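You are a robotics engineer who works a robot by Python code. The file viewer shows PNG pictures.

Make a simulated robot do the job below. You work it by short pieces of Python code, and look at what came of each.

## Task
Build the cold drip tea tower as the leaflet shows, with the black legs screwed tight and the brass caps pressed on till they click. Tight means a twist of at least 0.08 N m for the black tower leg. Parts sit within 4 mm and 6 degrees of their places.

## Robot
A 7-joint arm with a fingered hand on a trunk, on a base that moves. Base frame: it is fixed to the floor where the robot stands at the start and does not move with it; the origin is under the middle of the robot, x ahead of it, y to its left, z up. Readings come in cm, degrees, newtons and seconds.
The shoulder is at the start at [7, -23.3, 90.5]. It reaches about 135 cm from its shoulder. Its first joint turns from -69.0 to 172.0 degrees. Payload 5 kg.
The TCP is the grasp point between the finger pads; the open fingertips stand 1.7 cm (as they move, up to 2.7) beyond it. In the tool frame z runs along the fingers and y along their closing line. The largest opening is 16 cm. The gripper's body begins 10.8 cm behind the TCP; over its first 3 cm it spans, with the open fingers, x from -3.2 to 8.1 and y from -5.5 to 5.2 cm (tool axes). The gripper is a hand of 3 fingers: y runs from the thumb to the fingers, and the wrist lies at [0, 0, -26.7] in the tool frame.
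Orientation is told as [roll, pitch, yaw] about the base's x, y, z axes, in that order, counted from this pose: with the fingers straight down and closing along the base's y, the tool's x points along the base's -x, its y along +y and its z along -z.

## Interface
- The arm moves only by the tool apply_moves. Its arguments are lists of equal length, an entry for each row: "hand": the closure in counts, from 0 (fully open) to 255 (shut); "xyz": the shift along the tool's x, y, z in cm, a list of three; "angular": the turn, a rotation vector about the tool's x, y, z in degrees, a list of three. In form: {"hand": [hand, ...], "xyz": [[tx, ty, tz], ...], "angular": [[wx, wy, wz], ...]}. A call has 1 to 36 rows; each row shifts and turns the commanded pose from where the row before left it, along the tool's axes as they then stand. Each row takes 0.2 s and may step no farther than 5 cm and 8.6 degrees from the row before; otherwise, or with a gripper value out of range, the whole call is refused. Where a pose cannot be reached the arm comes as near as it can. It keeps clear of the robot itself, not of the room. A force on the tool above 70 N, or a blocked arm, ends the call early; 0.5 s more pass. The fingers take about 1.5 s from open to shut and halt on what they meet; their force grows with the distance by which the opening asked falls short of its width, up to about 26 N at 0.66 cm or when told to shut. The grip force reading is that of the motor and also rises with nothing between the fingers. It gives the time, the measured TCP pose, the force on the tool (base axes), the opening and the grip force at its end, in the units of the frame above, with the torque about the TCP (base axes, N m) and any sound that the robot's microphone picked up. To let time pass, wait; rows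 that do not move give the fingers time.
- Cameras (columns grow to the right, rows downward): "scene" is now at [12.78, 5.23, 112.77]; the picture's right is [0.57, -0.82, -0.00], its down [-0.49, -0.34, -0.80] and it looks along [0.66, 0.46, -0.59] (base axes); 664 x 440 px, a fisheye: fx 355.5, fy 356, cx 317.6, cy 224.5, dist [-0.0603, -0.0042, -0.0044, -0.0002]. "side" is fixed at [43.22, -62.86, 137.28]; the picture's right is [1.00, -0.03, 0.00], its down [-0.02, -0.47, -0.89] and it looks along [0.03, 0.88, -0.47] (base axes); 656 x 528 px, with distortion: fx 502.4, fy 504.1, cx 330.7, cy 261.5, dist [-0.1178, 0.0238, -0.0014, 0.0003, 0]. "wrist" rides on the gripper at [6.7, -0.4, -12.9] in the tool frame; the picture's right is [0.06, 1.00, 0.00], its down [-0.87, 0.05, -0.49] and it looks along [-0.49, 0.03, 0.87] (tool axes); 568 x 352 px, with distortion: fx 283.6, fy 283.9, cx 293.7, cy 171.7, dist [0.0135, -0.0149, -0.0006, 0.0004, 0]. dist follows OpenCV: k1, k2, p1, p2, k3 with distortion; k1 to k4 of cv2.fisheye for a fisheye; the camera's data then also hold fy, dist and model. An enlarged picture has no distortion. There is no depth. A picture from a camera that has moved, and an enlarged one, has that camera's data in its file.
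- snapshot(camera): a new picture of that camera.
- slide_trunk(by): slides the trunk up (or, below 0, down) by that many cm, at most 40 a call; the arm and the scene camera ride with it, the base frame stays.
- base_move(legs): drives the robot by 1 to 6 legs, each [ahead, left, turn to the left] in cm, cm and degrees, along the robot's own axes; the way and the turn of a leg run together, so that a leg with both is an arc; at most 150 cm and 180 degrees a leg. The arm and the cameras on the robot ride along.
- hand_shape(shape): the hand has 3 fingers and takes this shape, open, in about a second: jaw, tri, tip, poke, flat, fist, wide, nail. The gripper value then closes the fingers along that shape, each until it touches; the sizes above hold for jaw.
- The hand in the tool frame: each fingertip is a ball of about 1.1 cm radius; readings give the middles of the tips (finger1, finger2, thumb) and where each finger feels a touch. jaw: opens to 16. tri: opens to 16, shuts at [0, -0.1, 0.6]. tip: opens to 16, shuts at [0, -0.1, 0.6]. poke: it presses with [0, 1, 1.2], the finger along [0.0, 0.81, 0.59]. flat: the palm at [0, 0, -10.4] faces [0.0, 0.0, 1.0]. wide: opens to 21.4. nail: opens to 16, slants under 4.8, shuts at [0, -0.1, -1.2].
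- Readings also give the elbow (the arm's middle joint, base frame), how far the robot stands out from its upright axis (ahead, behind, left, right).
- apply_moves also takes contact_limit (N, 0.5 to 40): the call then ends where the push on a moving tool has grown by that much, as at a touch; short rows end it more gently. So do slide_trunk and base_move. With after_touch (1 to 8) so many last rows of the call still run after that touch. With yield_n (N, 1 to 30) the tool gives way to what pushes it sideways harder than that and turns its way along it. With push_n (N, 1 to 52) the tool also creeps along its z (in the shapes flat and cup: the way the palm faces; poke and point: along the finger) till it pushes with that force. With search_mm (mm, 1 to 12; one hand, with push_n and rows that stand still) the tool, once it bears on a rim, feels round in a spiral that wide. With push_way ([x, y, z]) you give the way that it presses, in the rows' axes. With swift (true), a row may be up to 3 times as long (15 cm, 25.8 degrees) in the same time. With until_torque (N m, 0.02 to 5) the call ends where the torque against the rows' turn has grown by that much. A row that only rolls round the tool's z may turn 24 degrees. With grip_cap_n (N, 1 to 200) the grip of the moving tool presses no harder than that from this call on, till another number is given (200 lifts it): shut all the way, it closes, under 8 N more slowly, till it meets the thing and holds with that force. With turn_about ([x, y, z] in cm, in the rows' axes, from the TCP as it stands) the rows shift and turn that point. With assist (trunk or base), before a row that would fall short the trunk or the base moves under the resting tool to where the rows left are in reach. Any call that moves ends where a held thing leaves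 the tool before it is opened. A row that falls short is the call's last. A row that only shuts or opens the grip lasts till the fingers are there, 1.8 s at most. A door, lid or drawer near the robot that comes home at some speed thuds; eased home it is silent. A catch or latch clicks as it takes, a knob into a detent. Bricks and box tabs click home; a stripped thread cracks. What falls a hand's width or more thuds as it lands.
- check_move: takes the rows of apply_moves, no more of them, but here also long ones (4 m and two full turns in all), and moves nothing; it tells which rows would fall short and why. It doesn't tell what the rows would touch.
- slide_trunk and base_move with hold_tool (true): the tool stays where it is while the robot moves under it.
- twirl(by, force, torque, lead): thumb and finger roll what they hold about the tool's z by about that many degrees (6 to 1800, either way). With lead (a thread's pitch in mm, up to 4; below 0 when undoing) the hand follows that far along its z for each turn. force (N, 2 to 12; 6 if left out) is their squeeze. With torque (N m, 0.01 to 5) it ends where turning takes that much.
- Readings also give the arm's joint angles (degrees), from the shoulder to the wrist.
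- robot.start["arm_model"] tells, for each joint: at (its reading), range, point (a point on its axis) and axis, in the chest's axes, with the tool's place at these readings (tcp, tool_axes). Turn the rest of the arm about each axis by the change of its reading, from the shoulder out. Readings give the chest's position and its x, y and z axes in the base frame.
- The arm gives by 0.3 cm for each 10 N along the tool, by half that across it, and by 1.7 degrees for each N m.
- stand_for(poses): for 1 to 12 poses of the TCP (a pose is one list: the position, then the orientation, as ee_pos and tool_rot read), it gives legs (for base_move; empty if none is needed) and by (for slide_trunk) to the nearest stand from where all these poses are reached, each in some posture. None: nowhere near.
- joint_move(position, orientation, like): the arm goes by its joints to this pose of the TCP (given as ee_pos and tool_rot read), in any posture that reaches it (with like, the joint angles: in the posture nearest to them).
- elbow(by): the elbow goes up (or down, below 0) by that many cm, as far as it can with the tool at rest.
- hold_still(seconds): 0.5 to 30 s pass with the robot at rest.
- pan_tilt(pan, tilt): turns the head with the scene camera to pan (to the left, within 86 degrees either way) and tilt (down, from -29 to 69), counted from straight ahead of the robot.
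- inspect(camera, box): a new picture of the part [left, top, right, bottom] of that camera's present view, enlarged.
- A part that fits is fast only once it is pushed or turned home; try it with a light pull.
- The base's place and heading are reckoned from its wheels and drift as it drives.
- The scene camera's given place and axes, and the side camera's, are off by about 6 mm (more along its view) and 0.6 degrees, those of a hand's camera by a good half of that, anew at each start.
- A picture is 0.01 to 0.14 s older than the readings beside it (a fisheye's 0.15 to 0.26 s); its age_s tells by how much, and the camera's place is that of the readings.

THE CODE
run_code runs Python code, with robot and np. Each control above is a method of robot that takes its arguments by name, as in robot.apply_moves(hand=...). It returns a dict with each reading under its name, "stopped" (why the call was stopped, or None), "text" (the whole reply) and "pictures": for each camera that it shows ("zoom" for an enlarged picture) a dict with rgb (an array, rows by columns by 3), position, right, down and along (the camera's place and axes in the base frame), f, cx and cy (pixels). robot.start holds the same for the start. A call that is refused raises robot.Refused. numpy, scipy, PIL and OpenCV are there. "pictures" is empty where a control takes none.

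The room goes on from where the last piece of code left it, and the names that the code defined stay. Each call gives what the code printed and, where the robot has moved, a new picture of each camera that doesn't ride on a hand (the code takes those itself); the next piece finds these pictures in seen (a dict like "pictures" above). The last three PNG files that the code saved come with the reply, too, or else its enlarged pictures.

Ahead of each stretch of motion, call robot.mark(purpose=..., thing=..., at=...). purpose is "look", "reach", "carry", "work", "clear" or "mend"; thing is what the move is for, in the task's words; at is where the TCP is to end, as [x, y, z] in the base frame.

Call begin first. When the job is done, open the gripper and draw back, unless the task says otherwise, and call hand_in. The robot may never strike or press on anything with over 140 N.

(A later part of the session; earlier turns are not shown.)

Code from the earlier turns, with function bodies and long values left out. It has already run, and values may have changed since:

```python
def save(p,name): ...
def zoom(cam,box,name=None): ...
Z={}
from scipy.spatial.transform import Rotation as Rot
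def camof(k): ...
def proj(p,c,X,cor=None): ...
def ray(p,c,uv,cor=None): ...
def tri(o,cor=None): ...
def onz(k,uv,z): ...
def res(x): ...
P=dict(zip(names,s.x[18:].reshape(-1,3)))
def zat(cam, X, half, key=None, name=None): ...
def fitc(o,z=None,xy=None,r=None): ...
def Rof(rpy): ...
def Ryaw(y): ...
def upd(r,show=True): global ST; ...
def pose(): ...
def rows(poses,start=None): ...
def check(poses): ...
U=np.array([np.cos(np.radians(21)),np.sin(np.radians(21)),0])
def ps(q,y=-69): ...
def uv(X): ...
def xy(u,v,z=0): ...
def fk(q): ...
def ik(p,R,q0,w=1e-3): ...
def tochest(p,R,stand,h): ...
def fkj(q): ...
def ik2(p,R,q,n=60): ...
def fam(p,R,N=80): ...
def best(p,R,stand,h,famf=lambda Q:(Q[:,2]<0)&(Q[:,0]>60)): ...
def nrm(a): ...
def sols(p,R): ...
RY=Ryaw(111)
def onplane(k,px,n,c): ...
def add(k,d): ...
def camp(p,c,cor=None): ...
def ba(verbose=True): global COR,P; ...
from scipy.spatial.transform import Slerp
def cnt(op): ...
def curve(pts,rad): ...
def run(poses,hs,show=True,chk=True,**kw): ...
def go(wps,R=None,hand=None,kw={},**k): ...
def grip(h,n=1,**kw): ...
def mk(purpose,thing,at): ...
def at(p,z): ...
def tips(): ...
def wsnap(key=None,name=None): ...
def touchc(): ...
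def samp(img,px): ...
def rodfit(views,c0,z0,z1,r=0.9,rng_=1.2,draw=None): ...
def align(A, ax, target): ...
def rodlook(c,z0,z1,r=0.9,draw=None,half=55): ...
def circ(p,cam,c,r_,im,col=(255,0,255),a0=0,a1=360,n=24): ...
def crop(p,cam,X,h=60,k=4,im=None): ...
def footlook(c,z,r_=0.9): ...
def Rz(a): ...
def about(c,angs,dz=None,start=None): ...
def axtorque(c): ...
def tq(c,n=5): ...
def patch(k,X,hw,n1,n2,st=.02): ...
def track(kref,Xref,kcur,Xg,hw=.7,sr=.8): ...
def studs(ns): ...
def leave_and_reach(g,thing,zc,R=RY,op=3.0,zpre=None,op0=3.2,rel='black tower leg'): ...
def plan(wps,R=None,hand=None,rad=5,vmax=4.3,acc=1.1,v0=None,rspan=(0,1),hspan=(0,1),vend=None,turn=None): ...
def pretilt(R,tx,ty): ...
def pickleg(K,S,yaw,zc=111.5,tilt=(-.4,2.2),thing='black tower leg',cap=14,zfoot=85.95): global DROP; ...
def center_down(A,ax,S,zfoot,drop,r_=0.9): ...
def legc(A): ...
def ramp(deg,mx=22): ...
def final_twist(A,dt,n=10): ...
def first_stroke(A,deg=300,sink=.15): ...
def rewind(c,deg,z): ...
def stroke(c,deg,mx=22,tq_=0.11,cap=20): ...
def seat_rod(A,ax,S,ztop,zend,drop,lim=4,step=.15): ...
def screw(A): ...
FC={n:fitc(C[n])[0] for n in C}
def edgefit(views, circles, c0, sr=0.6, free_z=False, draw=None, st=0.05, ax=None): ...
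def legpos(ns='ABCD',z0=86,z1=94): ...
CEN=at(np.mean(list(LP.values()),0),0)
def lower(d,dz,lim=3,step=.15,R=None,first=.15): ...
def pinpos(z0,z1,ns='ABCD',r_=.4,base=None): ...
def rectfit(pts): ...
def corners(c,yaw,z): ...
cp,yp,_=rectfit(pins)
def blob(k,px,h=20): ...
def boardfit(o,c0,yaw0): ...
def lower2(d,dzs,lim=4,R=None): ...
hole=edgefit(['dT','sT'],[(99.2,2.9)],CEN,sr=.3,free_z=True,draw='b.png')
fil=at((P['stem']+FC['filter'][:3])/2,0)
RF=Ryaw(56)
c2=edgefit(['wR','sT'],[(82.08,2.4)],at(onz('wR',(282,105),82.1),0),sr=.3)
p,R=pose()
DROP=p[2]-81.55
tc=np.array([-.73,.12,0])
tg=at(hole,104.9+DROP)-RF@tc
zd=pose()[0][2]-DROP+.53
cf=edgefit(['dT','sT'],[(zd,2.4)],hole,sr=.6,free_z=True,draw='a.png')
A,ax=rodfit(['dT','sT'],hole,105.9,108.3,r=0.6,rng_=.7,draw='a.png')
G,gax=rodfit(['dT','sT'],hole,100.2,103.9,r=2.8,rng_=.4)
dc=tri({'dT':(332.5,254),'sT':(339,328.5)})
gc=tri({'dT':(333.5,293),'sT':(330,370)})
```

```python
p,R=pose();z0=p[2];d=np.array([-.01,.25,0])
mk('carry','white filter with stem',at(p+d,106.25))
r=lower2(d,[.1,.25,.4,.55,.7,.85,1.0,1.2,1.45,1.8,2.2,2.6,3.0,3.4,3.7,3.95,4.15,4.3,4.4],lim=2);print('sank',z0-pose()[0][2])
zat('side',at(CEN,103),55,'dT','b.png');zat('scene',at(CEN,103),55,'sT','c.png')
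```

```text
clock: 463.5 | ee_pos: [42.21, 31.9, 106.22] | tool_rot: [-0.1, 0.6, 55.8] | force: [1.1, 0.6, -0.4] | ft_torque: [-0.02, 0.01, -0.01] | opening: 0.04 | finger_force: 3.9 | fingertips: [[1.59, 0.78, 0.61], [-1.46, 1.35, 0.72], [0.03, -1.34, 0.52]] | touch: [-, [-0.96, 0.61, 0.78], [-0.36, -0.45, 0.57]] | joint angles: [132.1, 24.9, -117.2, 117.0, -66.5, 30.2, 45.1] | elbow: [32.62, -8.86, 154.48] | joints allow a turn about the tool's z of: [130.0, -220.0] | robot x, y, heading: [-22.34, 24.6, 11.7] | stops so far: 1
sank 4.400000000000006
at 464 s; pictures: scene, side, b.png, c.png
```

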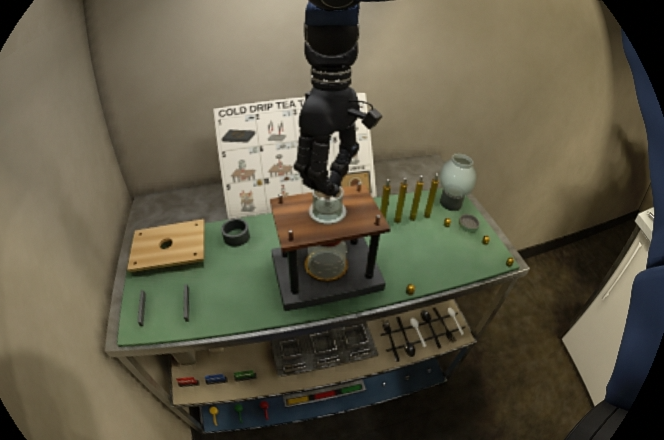

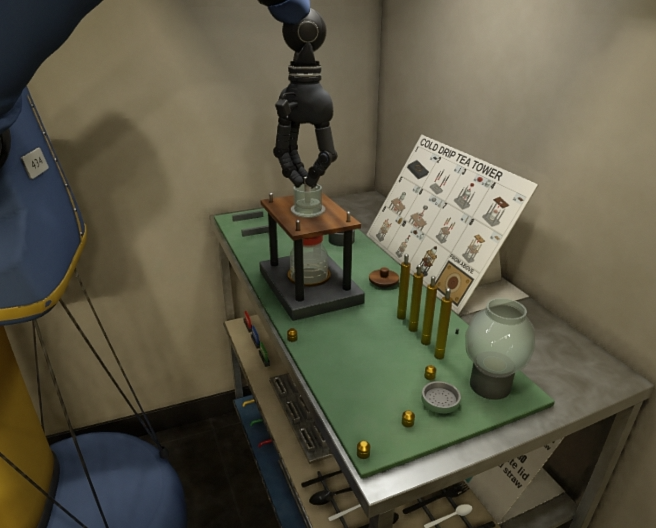

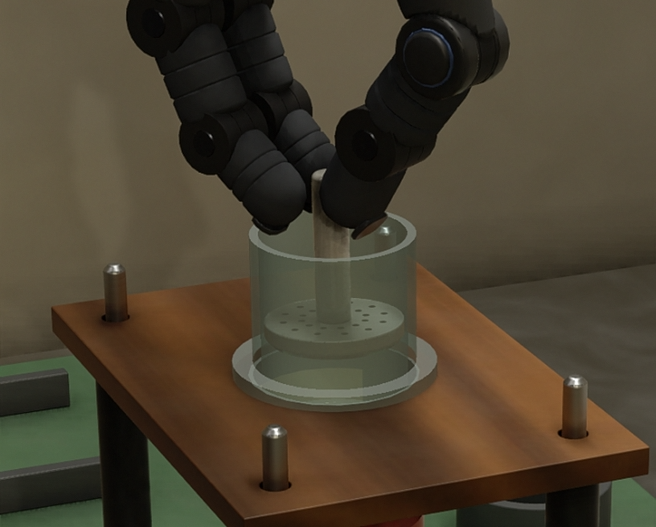

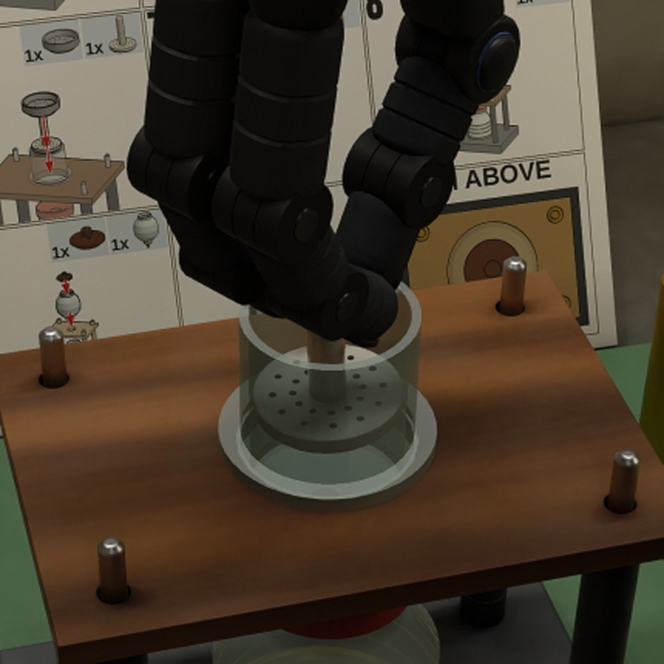

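```python
mk('clear','white filter with stem',pose()[0])
r=grip(cnt(1.3),3)
zat('side',at(CEN,101),55,'dT','b.png');zat('scene',at(CEN,101),55,'sT','c.png');zat('wrist',at(CEN,101),100,'wR','a.png')
```

```text
clock: 465.1 | ee_pos: [42.2, 31.91, 106.24] | tool_rot: [-0.1, 0.6, 55.8] | force: [0.6, -0.1, 0.5] | mean force: [0.12, 0.07, -0.06] | ft_torque: [0.0, 0.03, 0.01] | opening: 1.17 | finger_force: 0.0 | fingertips: [[1.51, 1.62, 0.62], [-1.57, 1.73, 0.7], [0.0, -1.84, 0.44]] | joint angles: [132.1, 24.9, -117.2, 117.0, -66.5, 30.2, 45.1] | elbow: [32.62, -8.86, 154.48] | joints allow a turn about the tool's z of: [130.0, -220.0] | robot x, y, heading: [-22.33, 24.6, 11.7] | stops so far: 1
at 465 s; pictures: scene, side, b.png, c.png, a.png
```

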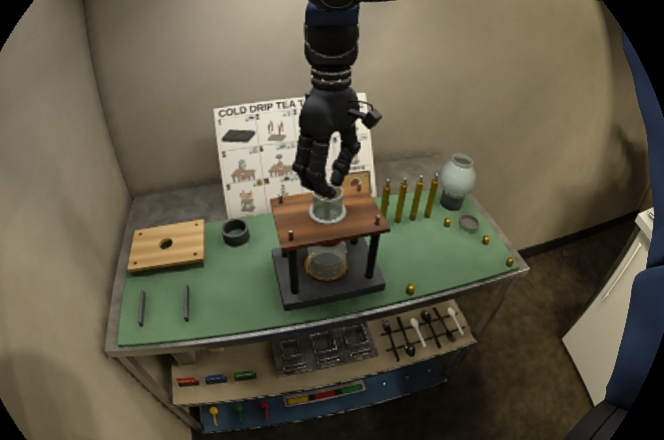

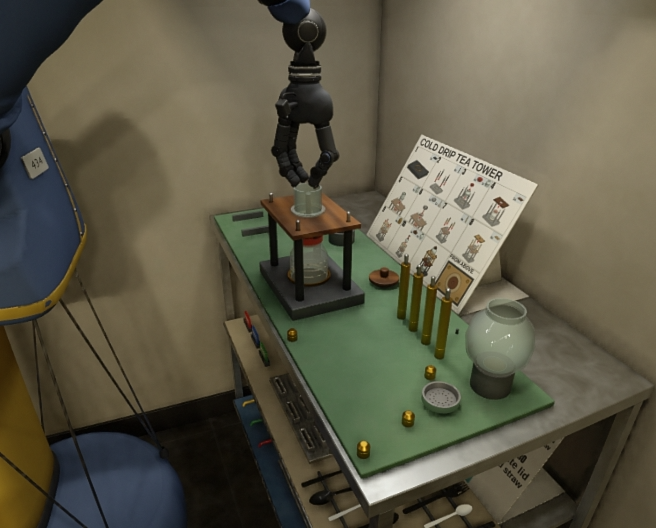

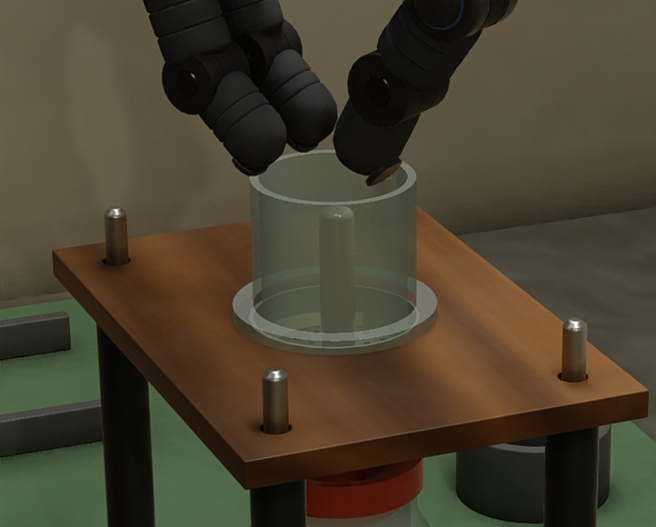

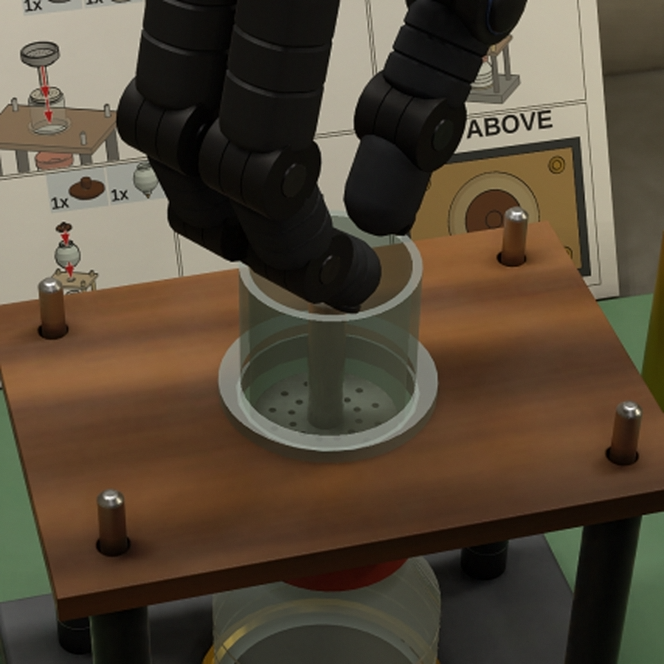

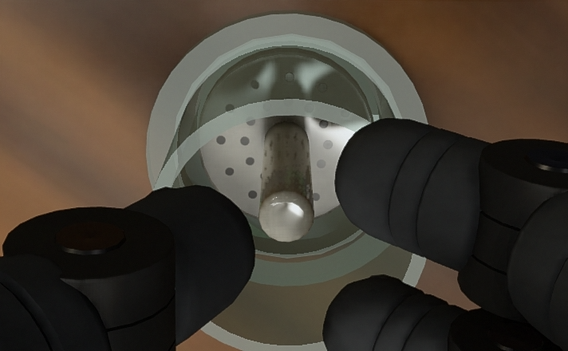

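```python
print('stem top',tri({'dT':(336,212),'wR':(286,216)})-hole)
zat('side',FC['sieve'][:3],55,'dT');zat('scene',FC['sieve'][:3],55,'sT')
sv=edgefit(['dT','sT'],[(83.24,2.96),(83.24,2.62)],at(FC['sieve'],0),sr=.3,free_z=True,draw='b.png');print(sv)
RS=Ryaw(50)
g=at(sv,83.42)-0.2*RS[:,1]
p,Rc=pose();mk('reach','grey sieve',g)
r=go([at(p,111),at(g,111),at(g,88)],RS,cnt(7.5),rad=[3.5,7],hspan=(.1,.6))
r2=None
wsnap('wR');c2=edgefit(['wR'],[(83.24,2.96),(83.24,2.62)],at(sv,0),sr=.4,draw='a.png');print(c2)
zat('scene',at(sv,92),70,'sT','c.png')
```

```text
stem top [  0.08   0.16 102.89]
[63.35 -4.44  0.02]
clock: 469.6 | ee_pos: [63.59, -4.48, 88.01] | tool_rot: [-0.2, -0.2, 50.1] | force: [0.4, 0.4, -0.4] | ft_torque: [0.04, -0.03, -0.02] | opening: 7.53 | finger_force: 0.1 | fingertips: [[1.46, 4.79, 0.72], [-1.45, 4.81, 0.78], [0.01, -4.96, 0.45]] | joint angles: [118.6, 51.2, -129.8, 96.9, -71.2, 14.8, 3.7] | elbow: [31.38, -30.68, 136.52] | joints allow a turn about the tool's z of: [170.0, -180.0] | robot x, y, heading: [-22.34, 24.6, 11.7] | stops so far: 1
[63.32 -4.23  0.  ]
at 470 s; pictures: scene, side, b.png, a.png, c.png
```

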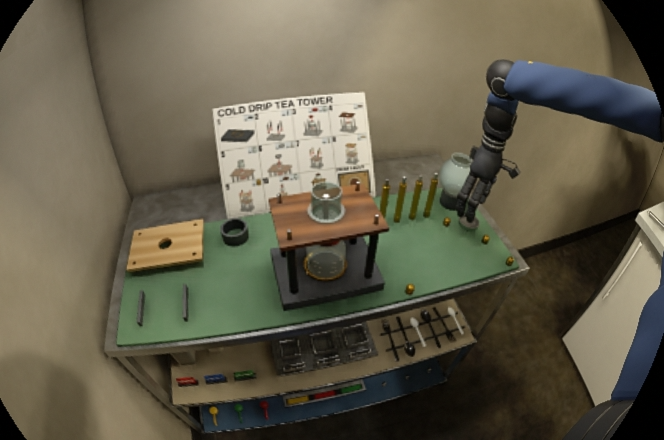

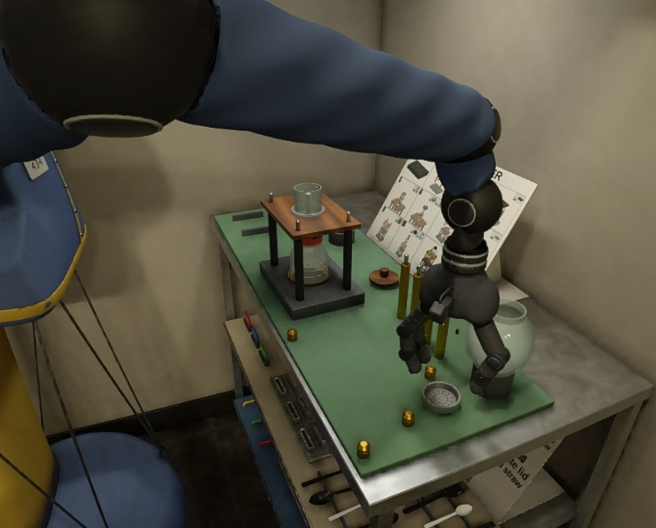

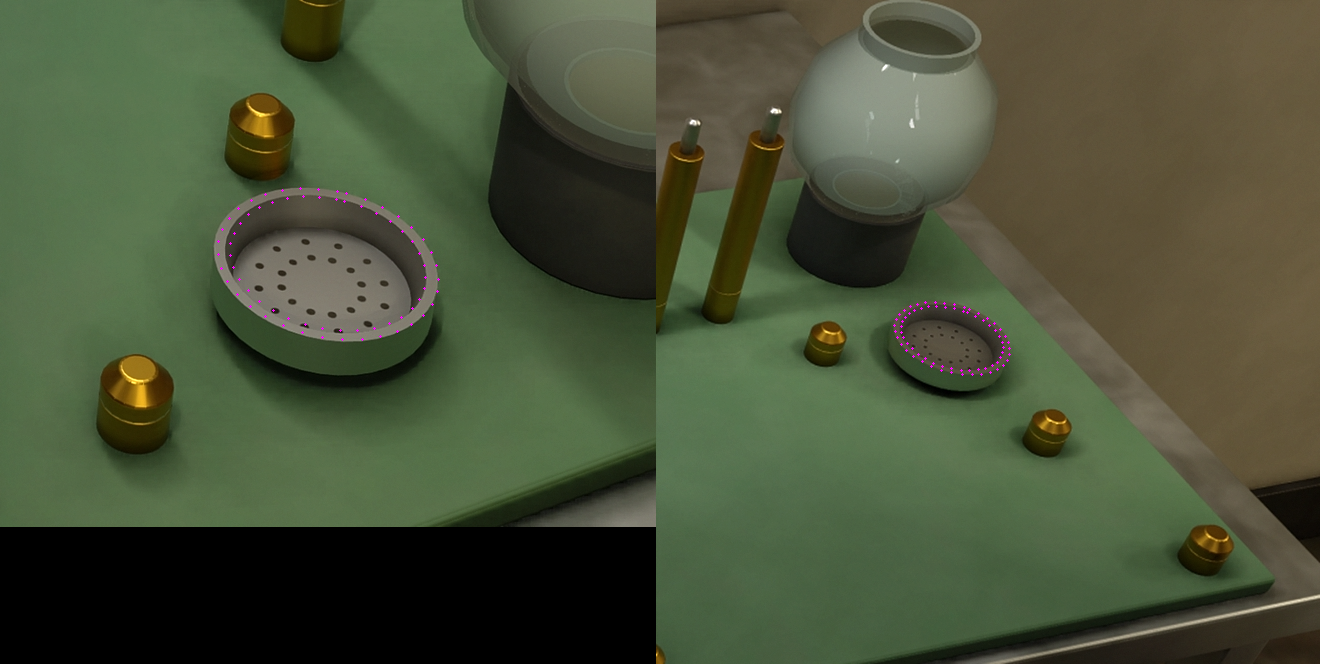

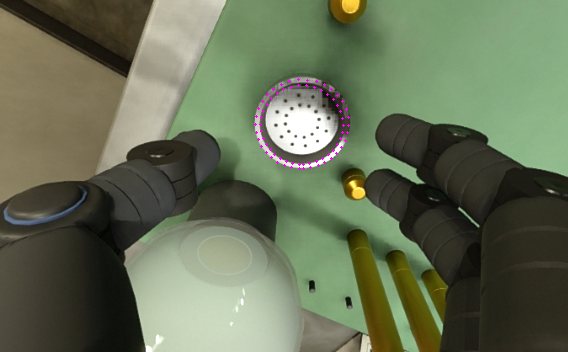

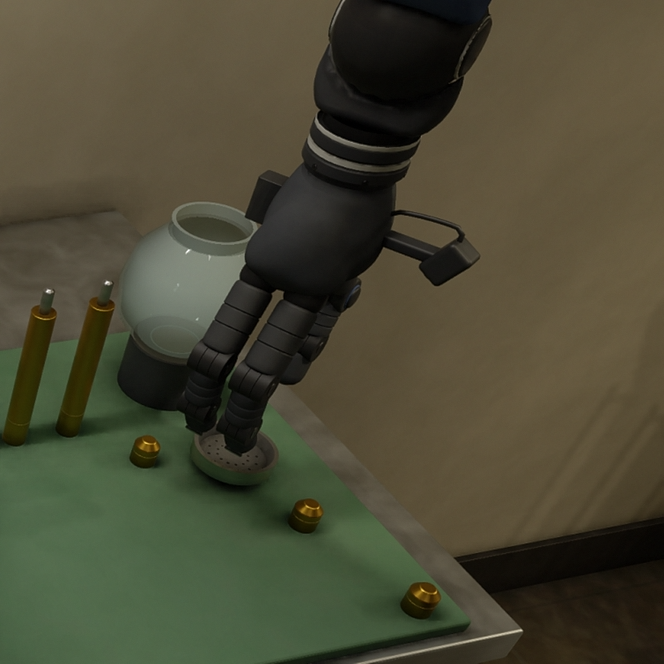

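```python
RS=Ryaw(50)@Rot.from_euler('x',-1.3,degrees=True).as_matrix()
g=at((at(sv,0)+c2)/2,83.4)-0.2*at(RS[:,1],0)
mk('reach','grey sieve',g)
r=go([g],RS,vmax=1.6,kw=dict(contact_limit=5))
if not r['stopped']: r=grip(255,2,grip_cap_n=9);print(touchc(),tips())
zat('wrist',at(sv,83),130,'wR','a.png')
```

```text
clock: 471.9 | ee_pos: [63.44, -4.46, 83.38] | tool_rot: [1.4, 0.0, 50.2] | force: [0.3, 0.4, 0.6] | ft_torque: [-0.02, 0.01, 0.0] | opening: 7.53 | finger_force: 0.0 | fingertips: [[1.46, 4.79, 0.72], [-1.45, 4.81, 0.78], [0.01, -4.96, 0.45]] | joint angles: [114.5, 51.3, -129.5, 95.6, -68.7, 14.1, 3.1] | elbow: [32.02, -30.44, 133.99] | joints allow a turn about the tool's z of: [170.0, -180.0] | robot x, y, heading: [-22.33, 24.6, 11.7] | stops so far: 1
clock: 473.6 | ee_pos: [63.44, -4.42, 83.41] | tool_rot: [1.4, 0.0, 50.2] | force: [-0.3, 0.1, 0.3] | mean force: [-0.04, 0.11, 0.1] | ft_torque: [-0.01, 0.01, -0.02] | opening: 5.01 | finger_force: 8.9 | fingertips: [[1.54, 3.57, 0.62], [-1.49, 3.71, 0.59], [-0.04, -3.7, 0.56]] | touch: [[1.12, 2.84, 0.56], [-1.07, 2.92, 0.58], [-0.14, -2.68, 0.52]] | joint angles: [114.6, 51.3, -129.5, 95.6, -68.7, 14.1, 3.1] | elbow: [32.02, -30.44, 133.99] | joints allow a turn about the tool's z of: [170.0, -180.0] | robot x, y, heading: [-22.33, 24.6, 11.7] | stops so far: 1
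(array([-0.07,  0.21]), np.float64(2.8892042032818934)) [[59.7  -3.31 82.88]
 [61.53 -0.89 82.91]
 [66.3  -6.75 82.76]]
at 474 s; pictures: scene, side, a.png
```

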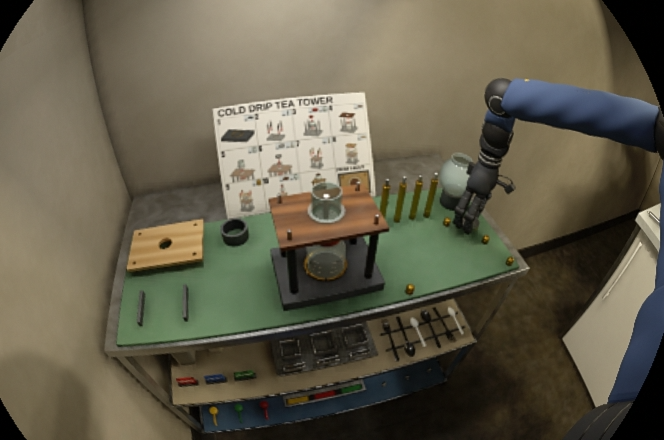

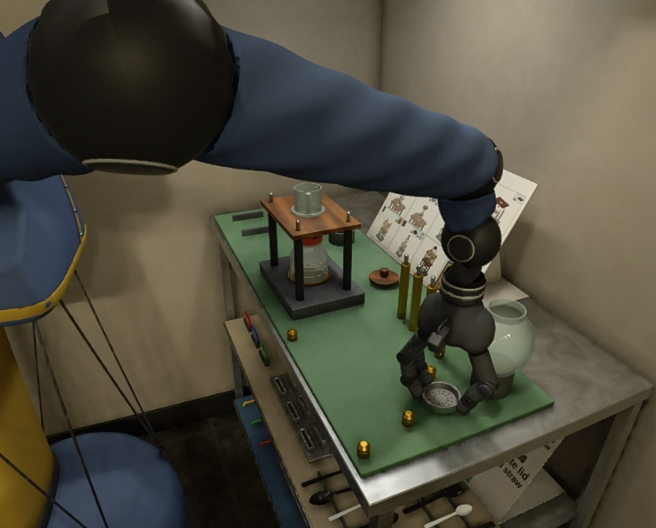

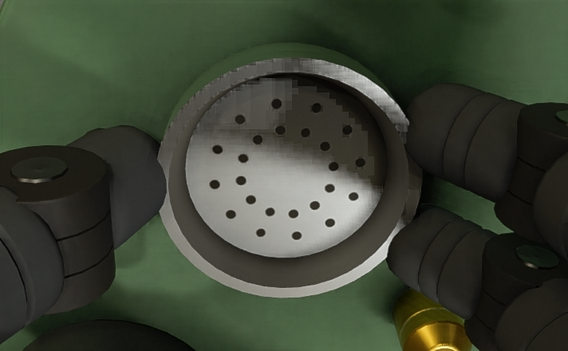

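```python
p,R=pose();tc,rr=touchc();DROP=p[2]-81.5
Q=Rz(61)@R;tg=at(G,104.8+DROP)-at(Q@np.r_[tc,.55],0)
mk('carry','grey sieve',tg)
r=go([at(p,111),at(tg,111),tg],Q,rad=[9,4],rspan=(.3,.9))
zt=pose()[0][2]-DROP+1.76
zat('side',at(CEN,104),55,'dT','b.png');zat('scene',at(CEN,104),55,'sT');zat('wrist',at(CEN,105.5),130,'wR')
cf=edgefit(['dT','sT','wR'],[(zt,2.96),(zt,2.6)],G,sr=.5,free_z=True,draw='a.png');print(cf-at(G,0))
A,ax=rodfit(['dT','sT'],G,zt-1.1,zt-.1,r=2.96,rng_=.5);print(A-G)
```

```text
clock: 478.2 | ee_pos: [42.76, 32.22, 106.74] | tool_rot: [1.6, -0.1, 111.1] | force: [-0.4, -0.6, -0.2] | ft_torque: [0.02, 0.01, 0.05] | opening: 5.01 | finger_force: 8.4 | fingertips: [[1.54, 3.57, 0.62], [-1.52, 3.63, 0.58], [-0.04, -3.7, 0.56]] | touch: [[1.08, 2.89, 0.58], [-1.15, 2.88, 0.63], [-0.01, -2.71, 0.51]] | joint angles: [132.1, 24.4, -117.7, 115.1, -66.5, 32.1, -11.6] | elbow: [32.76, -8.23, 154.68] | joints allow a turn about the tool's z of: [180.0, -170.0] | robot x, y, heading: [-22.34, 24.6, 11.8] | stops so far: 1
[0.29 0.03 0.12]
[0.29 0.01 5.29]
at 478 s; pictures: scene, side, b.png, a.png
```

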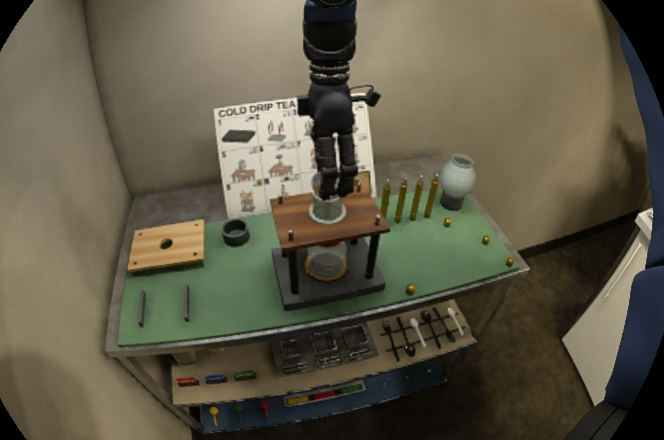

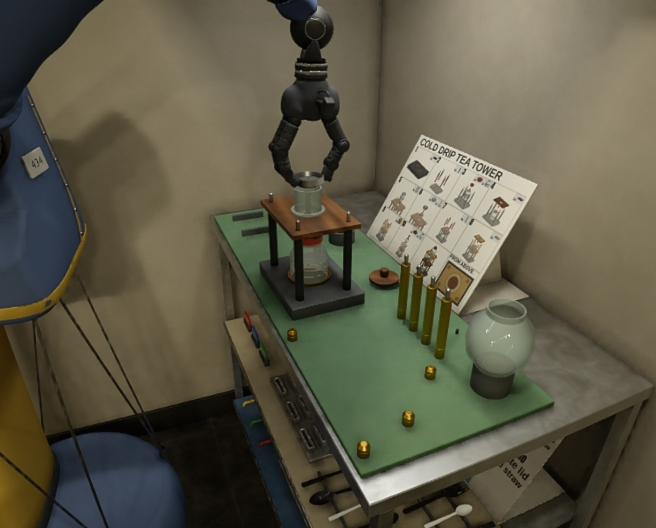

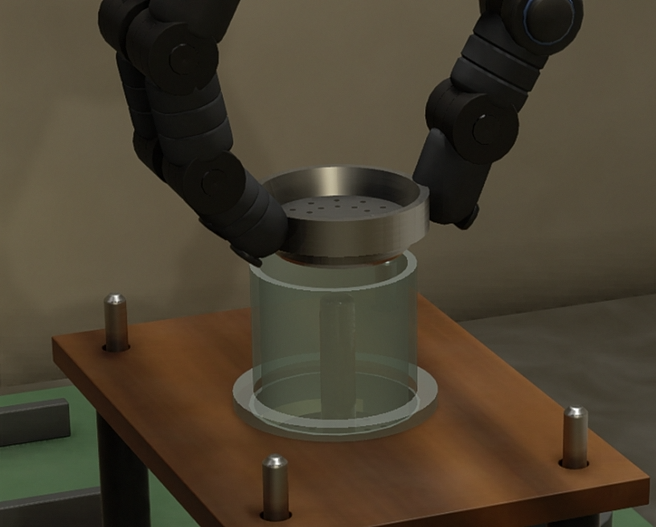

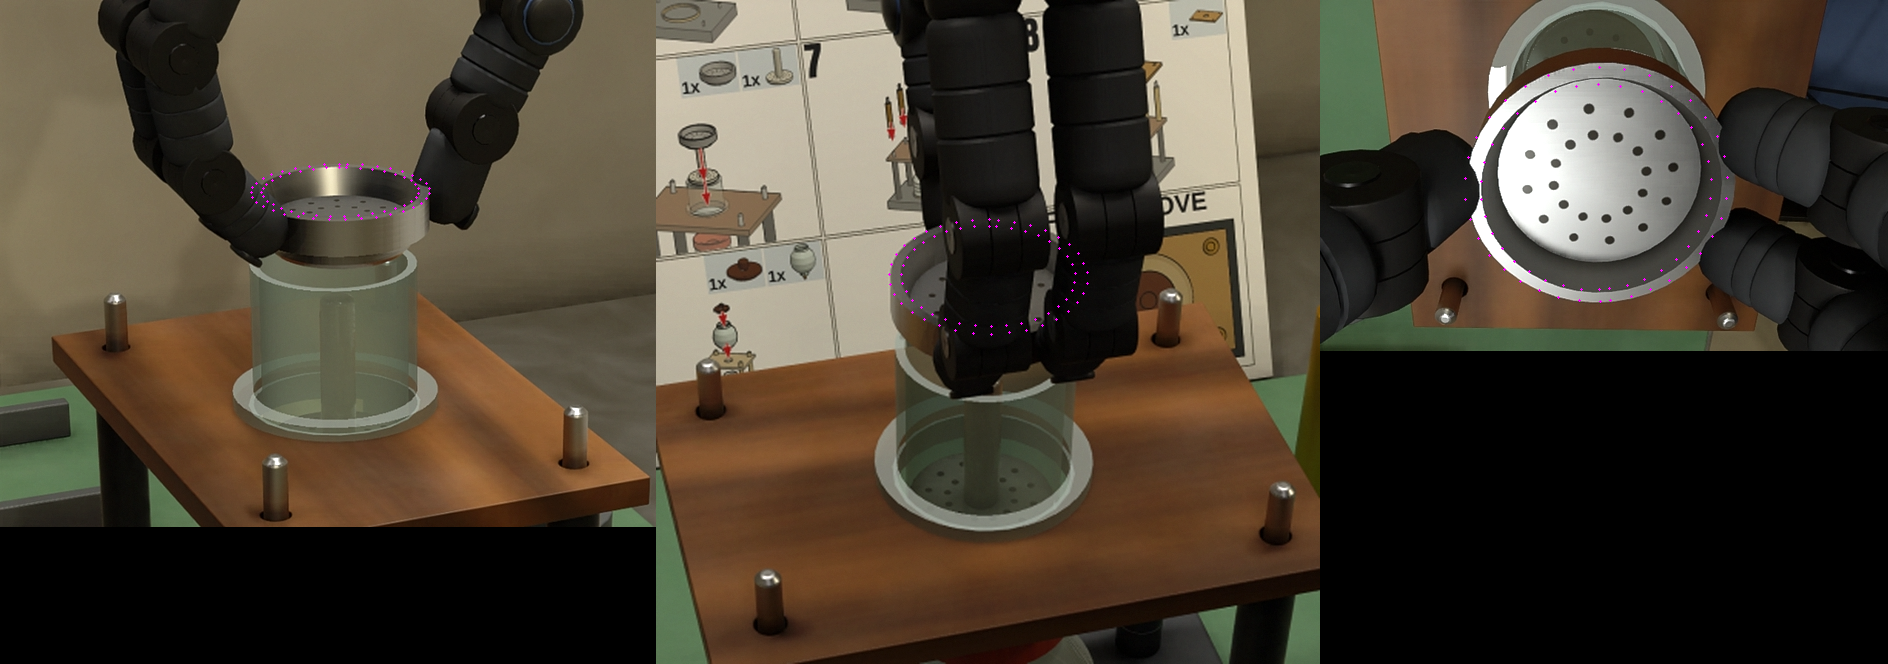

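```python
p,R=pose();z0=p[2];d=np.array([-.25,-.02,0])
mk('carry','grey sieve',p+d-[0,0,1.2])
r=lower2(d,[.1,.25,.4,.55,.7,.85,1.0,1.15,1.3,1.45,1.6,1.75],lim=3.5);print('sank',z0-pose()[0][2])
zat('side',at(CEN,104),55,'dT','b.png');zat('scene',at(CEN,104),55,'sT','c.png')
zt=pose()[0][2]-DROP+1.76;zat('wrist',at(CEN,105.5),130,'wR');cf=edgefit(['dT','sT','wR'],[(zt,2.96),(zt,2.6)],G,sr=.3,free_z=True);print(zt,cf-at(G,0))
```

```text
clock: 481.1 | ee_pos: [42.6, 32.22, 105.38] | tool_rot: [1.6, -0.1, 111.1] | force: [-0.6, 0.2, 1.8] | ft_torque: [0.04, 0.02, -0.02] | opening: 5.03 | finger_force: 9.1 | fingertips: [[1.54, 3.57, 0.62], [-1.52, 3.63, 0.58], [-0.04, -3.7, 0.56]] | touch: [[1.04, 2.73, 0.59], [-1.09, 2.92, 0.64], [0.02, -2.74, 0.52]] | joint angles: [131.1, 24.6, -117.7, 115.8, -66.2, 30.8, -10.9] | elbow: [33.49, -8.28, 153.68] | joints allow a turn about the tool's z of: [180.0, -170.0] | robot x, y, heading: [-22.34, 24.6, 11.7] | stops so far: 1 | stopped in row 12: the force on the tool changed by as much as was asked; the commanded pose now lies on the row's line, as far along as the tool got
sank 1.3599999999999994
105.23 [-0.04 -0.02  0.21]
at 481 s; pictures: scene, side, b.png, c.png
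```

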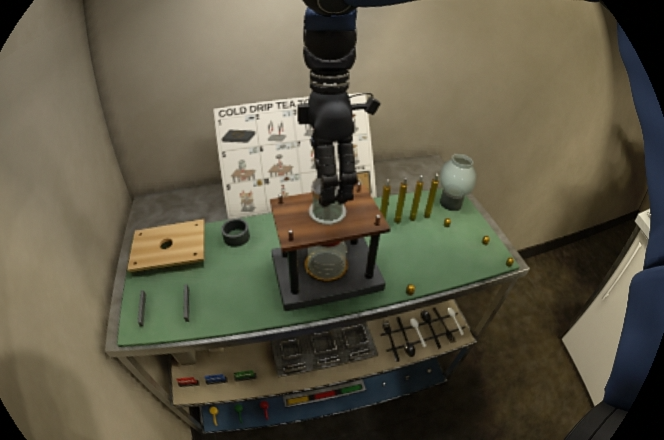

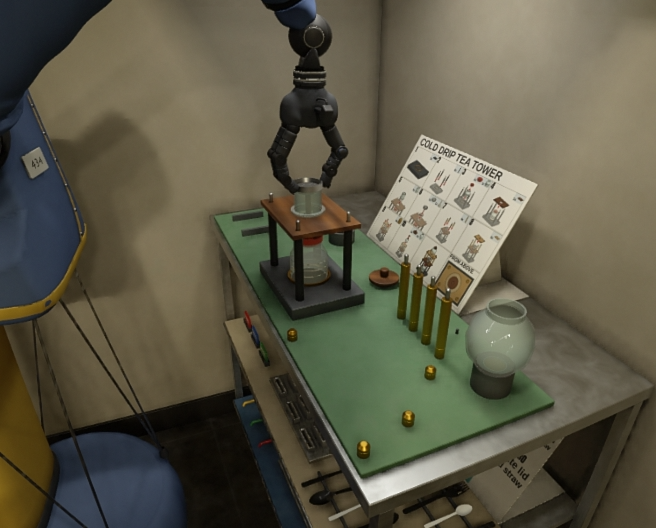

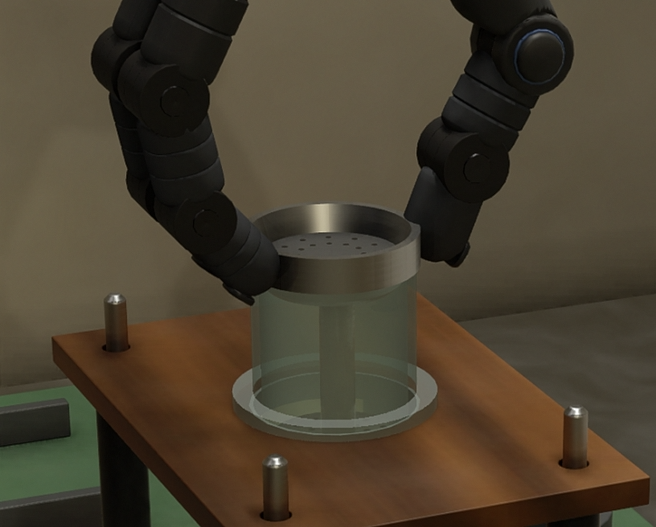

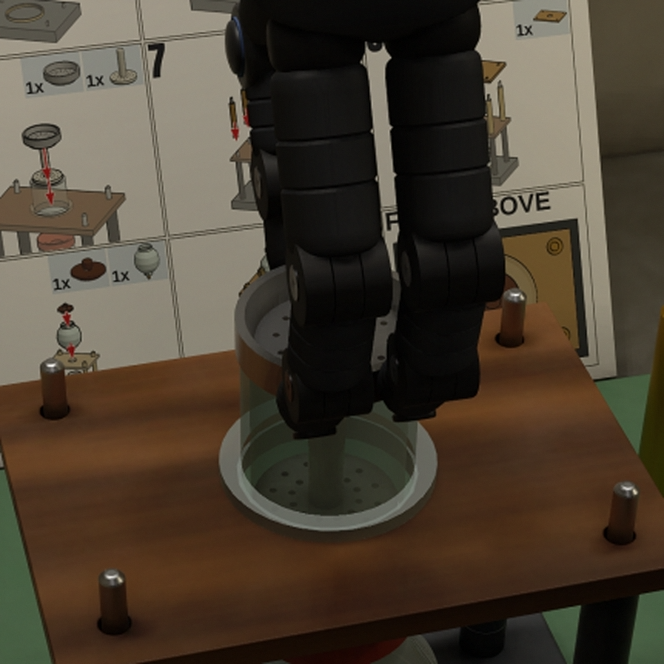

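```python
def reach_post(K,rel,zc,op0=3.2):
    g=at(K,92.55)+0.35*U
    p,Rc=pose();mk('clear',rel,at(p,zc))
    run([(p,Rc)]*2,[cnt(op0)]*2,show=False)
    mk('reach','brass post',g)
    return go([at(p,zc),at(g,zc),g],RY,cnt(3.0),rad=[3,7],rspan=(.05,.8),hspan=(.25,.7))
def pickpost(S,zc,tilt=(0,2.2)):
    global DROP
    grip(255,2,grip_cap_n=14);p,R=pose();DROP=p[2]-81.48
    c,rr=touchc();assert .7<rr<1.1
    Q=pretilt(RY,*tilt);tg=at(S,101.5+DROP-.6)-Q@np.array([c[0],c[1]+.05,.6])
    mk('carry','brass post',tg)
    return go([at(p,zc),at(tg,zc),tg],Q,rad=[7,2.5],rspan=(.15,.9))
PIN=corners(cp,yp,100.95)
r=reach_post(P['G1'],'grey sieve',110,op0=7.2)
zat('wrist',at(P['G1'],93),110,'wR','b.png');print(proj(Z['wR'],'wrist',P['G1']))
pins=pinpos(99.5,100.5,base={'s'+n:PIN[n] for n in 'ABCD'});cp,yp,e=rectfit(pins);print(cp,yp,e);PIN=corners(cp,yp,100.95)
zat('side',at(CEN,104),55,'dT','c.png')
if not r['stopped']:
    r=pickpost(PIN['B'],116)
    A,ax=rodlook(PIN['B'],101.9,109.5,draw='a.png')
```

```text
clock: 485.6 | ee_pos: [61.1, 20.01, 92.61] | tool_rot: [0.0, -0.2, 111.1] | force: [-0.2, 0.5, 0.2] | ft_torque: [0.0, 0.05, 0.01] | opening: 3.17 | finger_force: 0.1 | fingertips: [[1.48, 2.6, 0.58], [-1.47, 2.44, 0.67], [-0.01, -2.77, 0.42]] | joint angles: [120.0, 31.4, -127.6, 99.1, -65.4, 21.6, -35.3] | elbow: [37.7, -13.9, 143.48] | joints allow a turn about the tool's z of: [210.0, -140.0] | robot x, y, heading: [-22.33, 24.6, 11.7] | stops so far: 1
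[288.91 245.72]
A [ 34.59  37.68 100.  ] [-0.06  0.  ]
B [ 44.62  41.73 100.  ] [0.35 0.12]
C [ 50.3   26.78 100.  ] [-0. -0.]
D [ 40.65  22.86 100.  ] [-0.02 -0.  ]
[42.54 32.26  0.  ] 21.67183738384308 0.20498531395887198
clock: 487.3 | ee_pos: [61.09, 20.0, 92.59] | tool_rot: [0.0, -0.2, 111.1] | force: [-0.1, 0.5, -0.2] | mean force: [0.09, -0.05, 0.03] | ft_torque: [-0.02, 0.01, 0.01] | opening: 0.71 | finger_force: 10.0 | fingertips: [[1.49, 1.49, 0.54], [-1.49, 1.14, 0.63], [-0.01, -1.44, 0.36]] | touch: [[0.91, 1.07, 0.58], [-0.66, 0.79, 0.57], [0.12, -0.34, 0.4]] | joint angles: [120.0, 31.4, -127.6, 99.0, -65.4, 21.6, -35.3] | elbow: [37.7, -13.9, 143.48] | joints allow a turn about the tool's z of: [210.0, -140.0] | robot x, y, heading: [-22.33, 24.6, 11.7] | stops so far: 1
clock: 491.0 | ee_pos: [44.93, 42.14, 112.65] | tool_rot: [2.1, 0.2, 111.0] | force: [0.5, 0.1, 1.0] | ft_torque: [-0.03, 0.0, 0.0] | opening: 0.55 | finger_force: 13.7 | fingertips: [[1.49, 1.49, 0.54], [-1.48, 0.61, 0.42], [-0.01, -1.21, 0.29]] | touch: [[0.94, 1.1, 0.57], [-0.71, 0.72, 0.39], [0.03, -0.18, 0.34]] | joint angles: [133.9, 13.9, -116.6, 102.5, -67.3, 40.0, -13.2] | elbow: [31.52, 1.79, 157.9] | joints allow a turn about the tool's z of: [190.0, -170.0] | robot x, y, heading: [-22.34, 24.6, 11.8] | stops so far: 1
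rod offset [0.15 0.6 ] tilt [-1.47 -2.14]
at 491 s; pictures: scene, side, b.png, c.png, a.png
```

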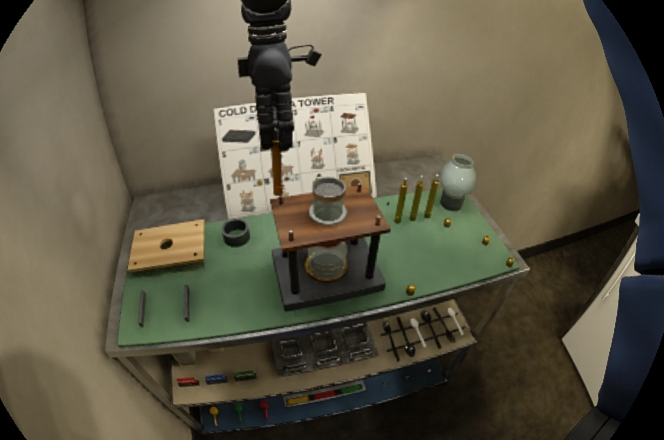

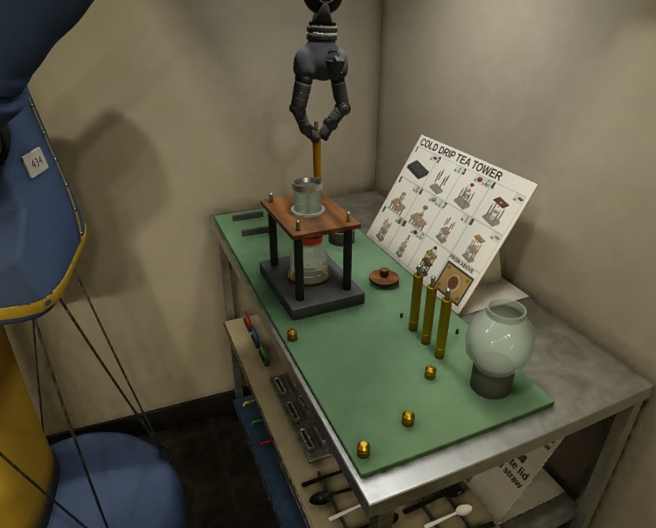

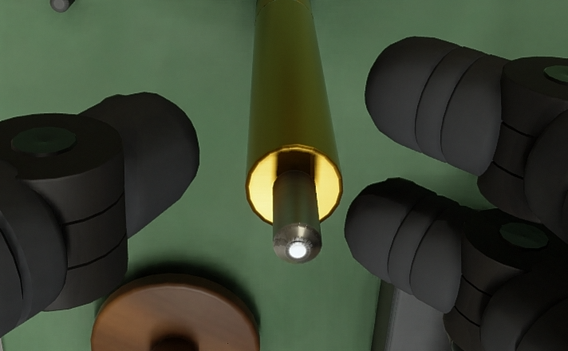

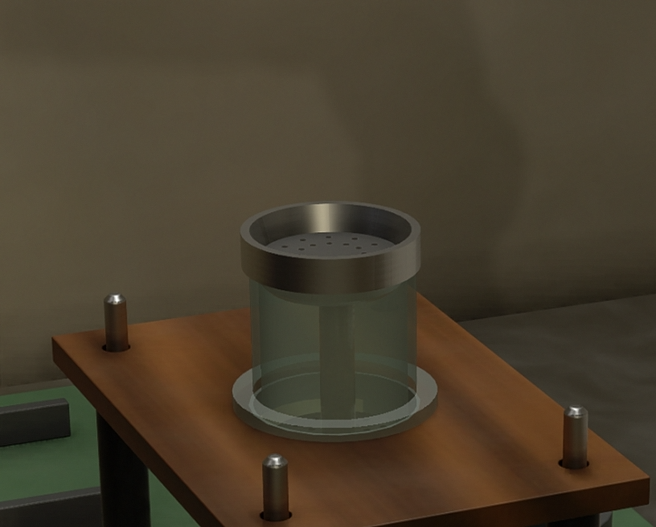

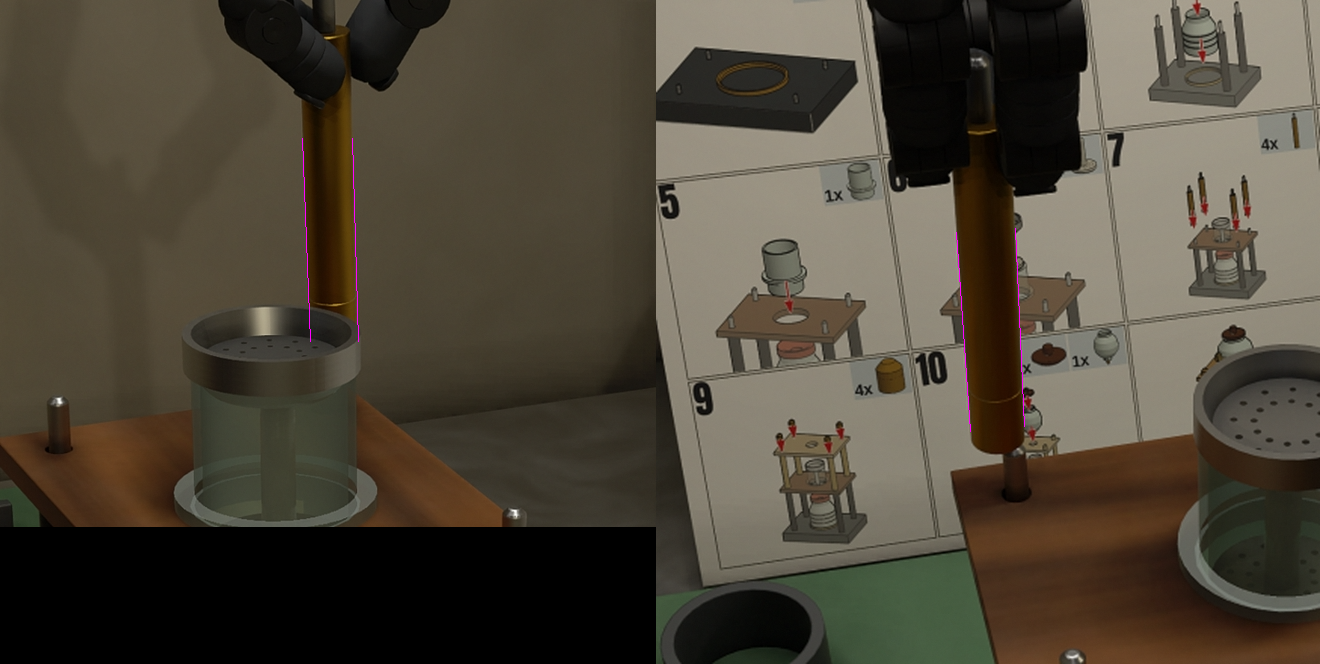

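```python
cp,yp,e=rectfit({n:pins[n] for n in 'ACD'});print(cp,yp,e);PIN=corners(cp,yp,100.95);print(PIN['B'])
A,ax=rodfit(['dR','sR'],PIN['B'],103.0,109.5,rng_=1.3);print(A-PIN['B'],np.degrees(ax[:2]))
p,R=pose();foot=A+ax*(p[2]-DROP-A[2]);q,Q=align(foot,ax,at(PIN['B'],101.3))
mk('carry','brass post',q-[0,0,2.1])
r=run([((p+q)/2,Slerp([0,1],Rot.from_matrix([R,Q]))(.5).as_matrix()),(q,Q)],[255]*2)
zat('side',at(PIN['B'],105),55,'dR');zat('scene',at(PIN['B'],105),55,'sR')
A,ax=rodfit(['dR','sR'],PIN['B'],103.0,109.3,draw='a.png');foot=A+ax*(101.3-A[2]);print(foot-PIN['B'],np.degrees(ax[:2]))
```

```text
[42.44 32.23  0.  ] 22.209062988389075 0.02250570697813714
[ 44.23  41.6  100.95]
[0.28 0.56 2.05] [-1.06 -2.06]
clock: 491.9 | ee_pos: [44.83, 41.97, 112.52] | tool_rot: [3.6, 1.5, 111.0] | force: [0.5, 0.3, 7.2] | ft_torque: [0.01, 0.0, -0.02] | opening: 0.68 | finger_force: 14.1 | fingertips: [[1.52, 1.6, 0.63], [-1.48, 0.61, 0.42], [0.02, -1.14, 0.32]] | touch: [[0.92, 1.12, 0.49], [-0.74, 0.72, 0.32], [0.02, -0.17, 0.34]] | joint angles: [134.0, 12.7, -117.3, 101.2, -68.6, 41.7, -14.5] | elbow: [31.56, 2.95, 157.88] | joints allow a turn about the tool's z of: [190.0, -170.0] | robot x, y, heading: [-22.34, 24.6, 11.7] | stops so far: 1
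[0.3  0.53 0.35] [-1.63 -2.67]
at 492 s; pictures: scene, side, a.png
```

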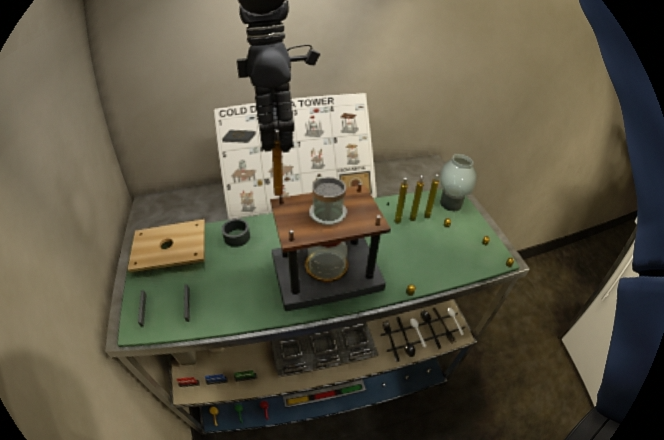

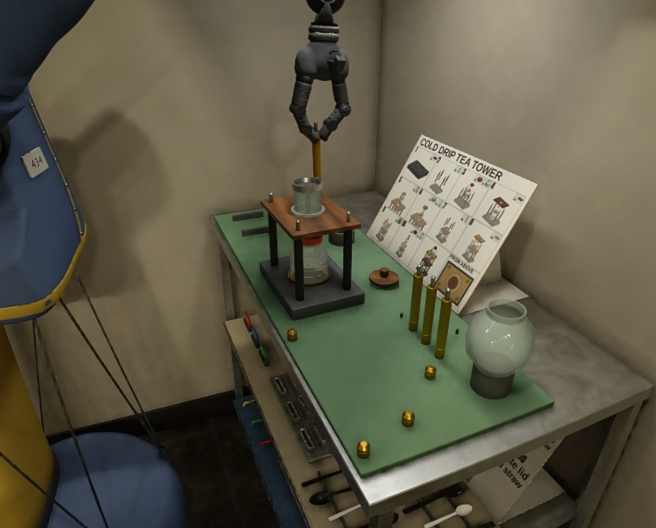

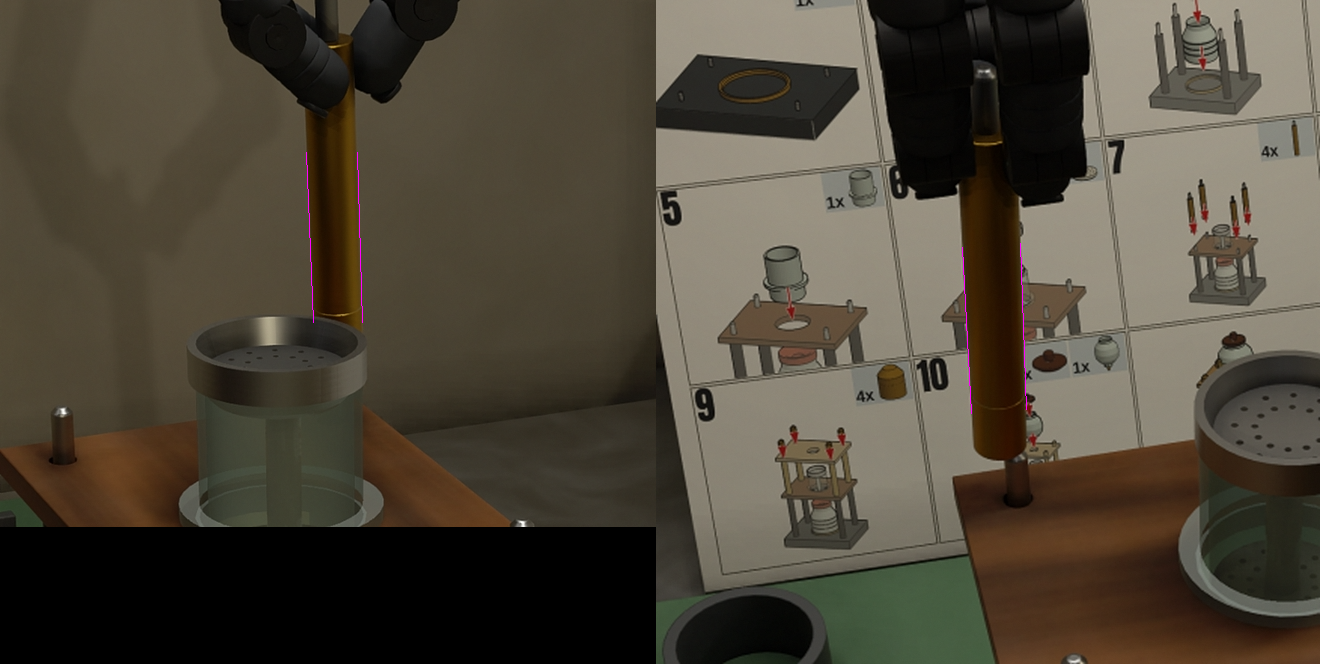

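```python
p,R=pose();DROP=p[2]-100.95+.1
foot=A+ax*(100.85-A[2]);q,Q=align(foot,ax,at(PIN['B'],101.45))
mk('mend','brass post',q)
r=run([(p+[0,0,.55],R),((p+q)/2+[0,0,.3],Slerp([0,1],Rot.from_matrix([R,Q]))(.5).as_matrix()),(q,Q)],[255]*3)
def postlook(S,z0=103.0,z1=109.5,draw='a.png',zf=101.3):
    zat('side',at(S,105),55,'dR');zat('scene',at(S,105),55,'sR')
    A,ax=rodfit(['dR','sR'],S,z0,z1,draw=draw);print('foot off',(A+ax*(zf-A[2])-S)[:2],'tilt',np.degrees(ax[:2]));return A,ax
A,ax=postlook(PIN['B'])
```

```text
clock: 492.8 | ee_pos: [44.89, 42.06, 112.95] | tool_rot: [6.2, 3.8, 111.1] | force: [-0.3, 0.0, -0.7] | ft_torque: [-0.01, -0.01, 0.01] | opening: 0.48 | finger_force: 14.0 | fingertips: [[1.52, 1.6, 0.63], [-1.54, 0.57, 0.49], [-0.03, -1.24, 0.31]] | touch: [[0.93, 1.16, 0.54], [-0.7, 0.68, 0.48], [0.05, -0.25, 0.37]] | joint angles: [134.5, 10.2, -118.7, 98.8, -71.0, 45.0, -17.2] | elbow: [31.03, 5.08, 158.6] | joints allow a turn about the tool's z of: [190.0, -170.0] | robot x, y, heading: [-22.33, 24.6, 11.7] | stops so far: 1
foot off [-0.21 -0.34] tilt [0.81 1.75]
at 493 s; pictures: scene, side, a.png
```

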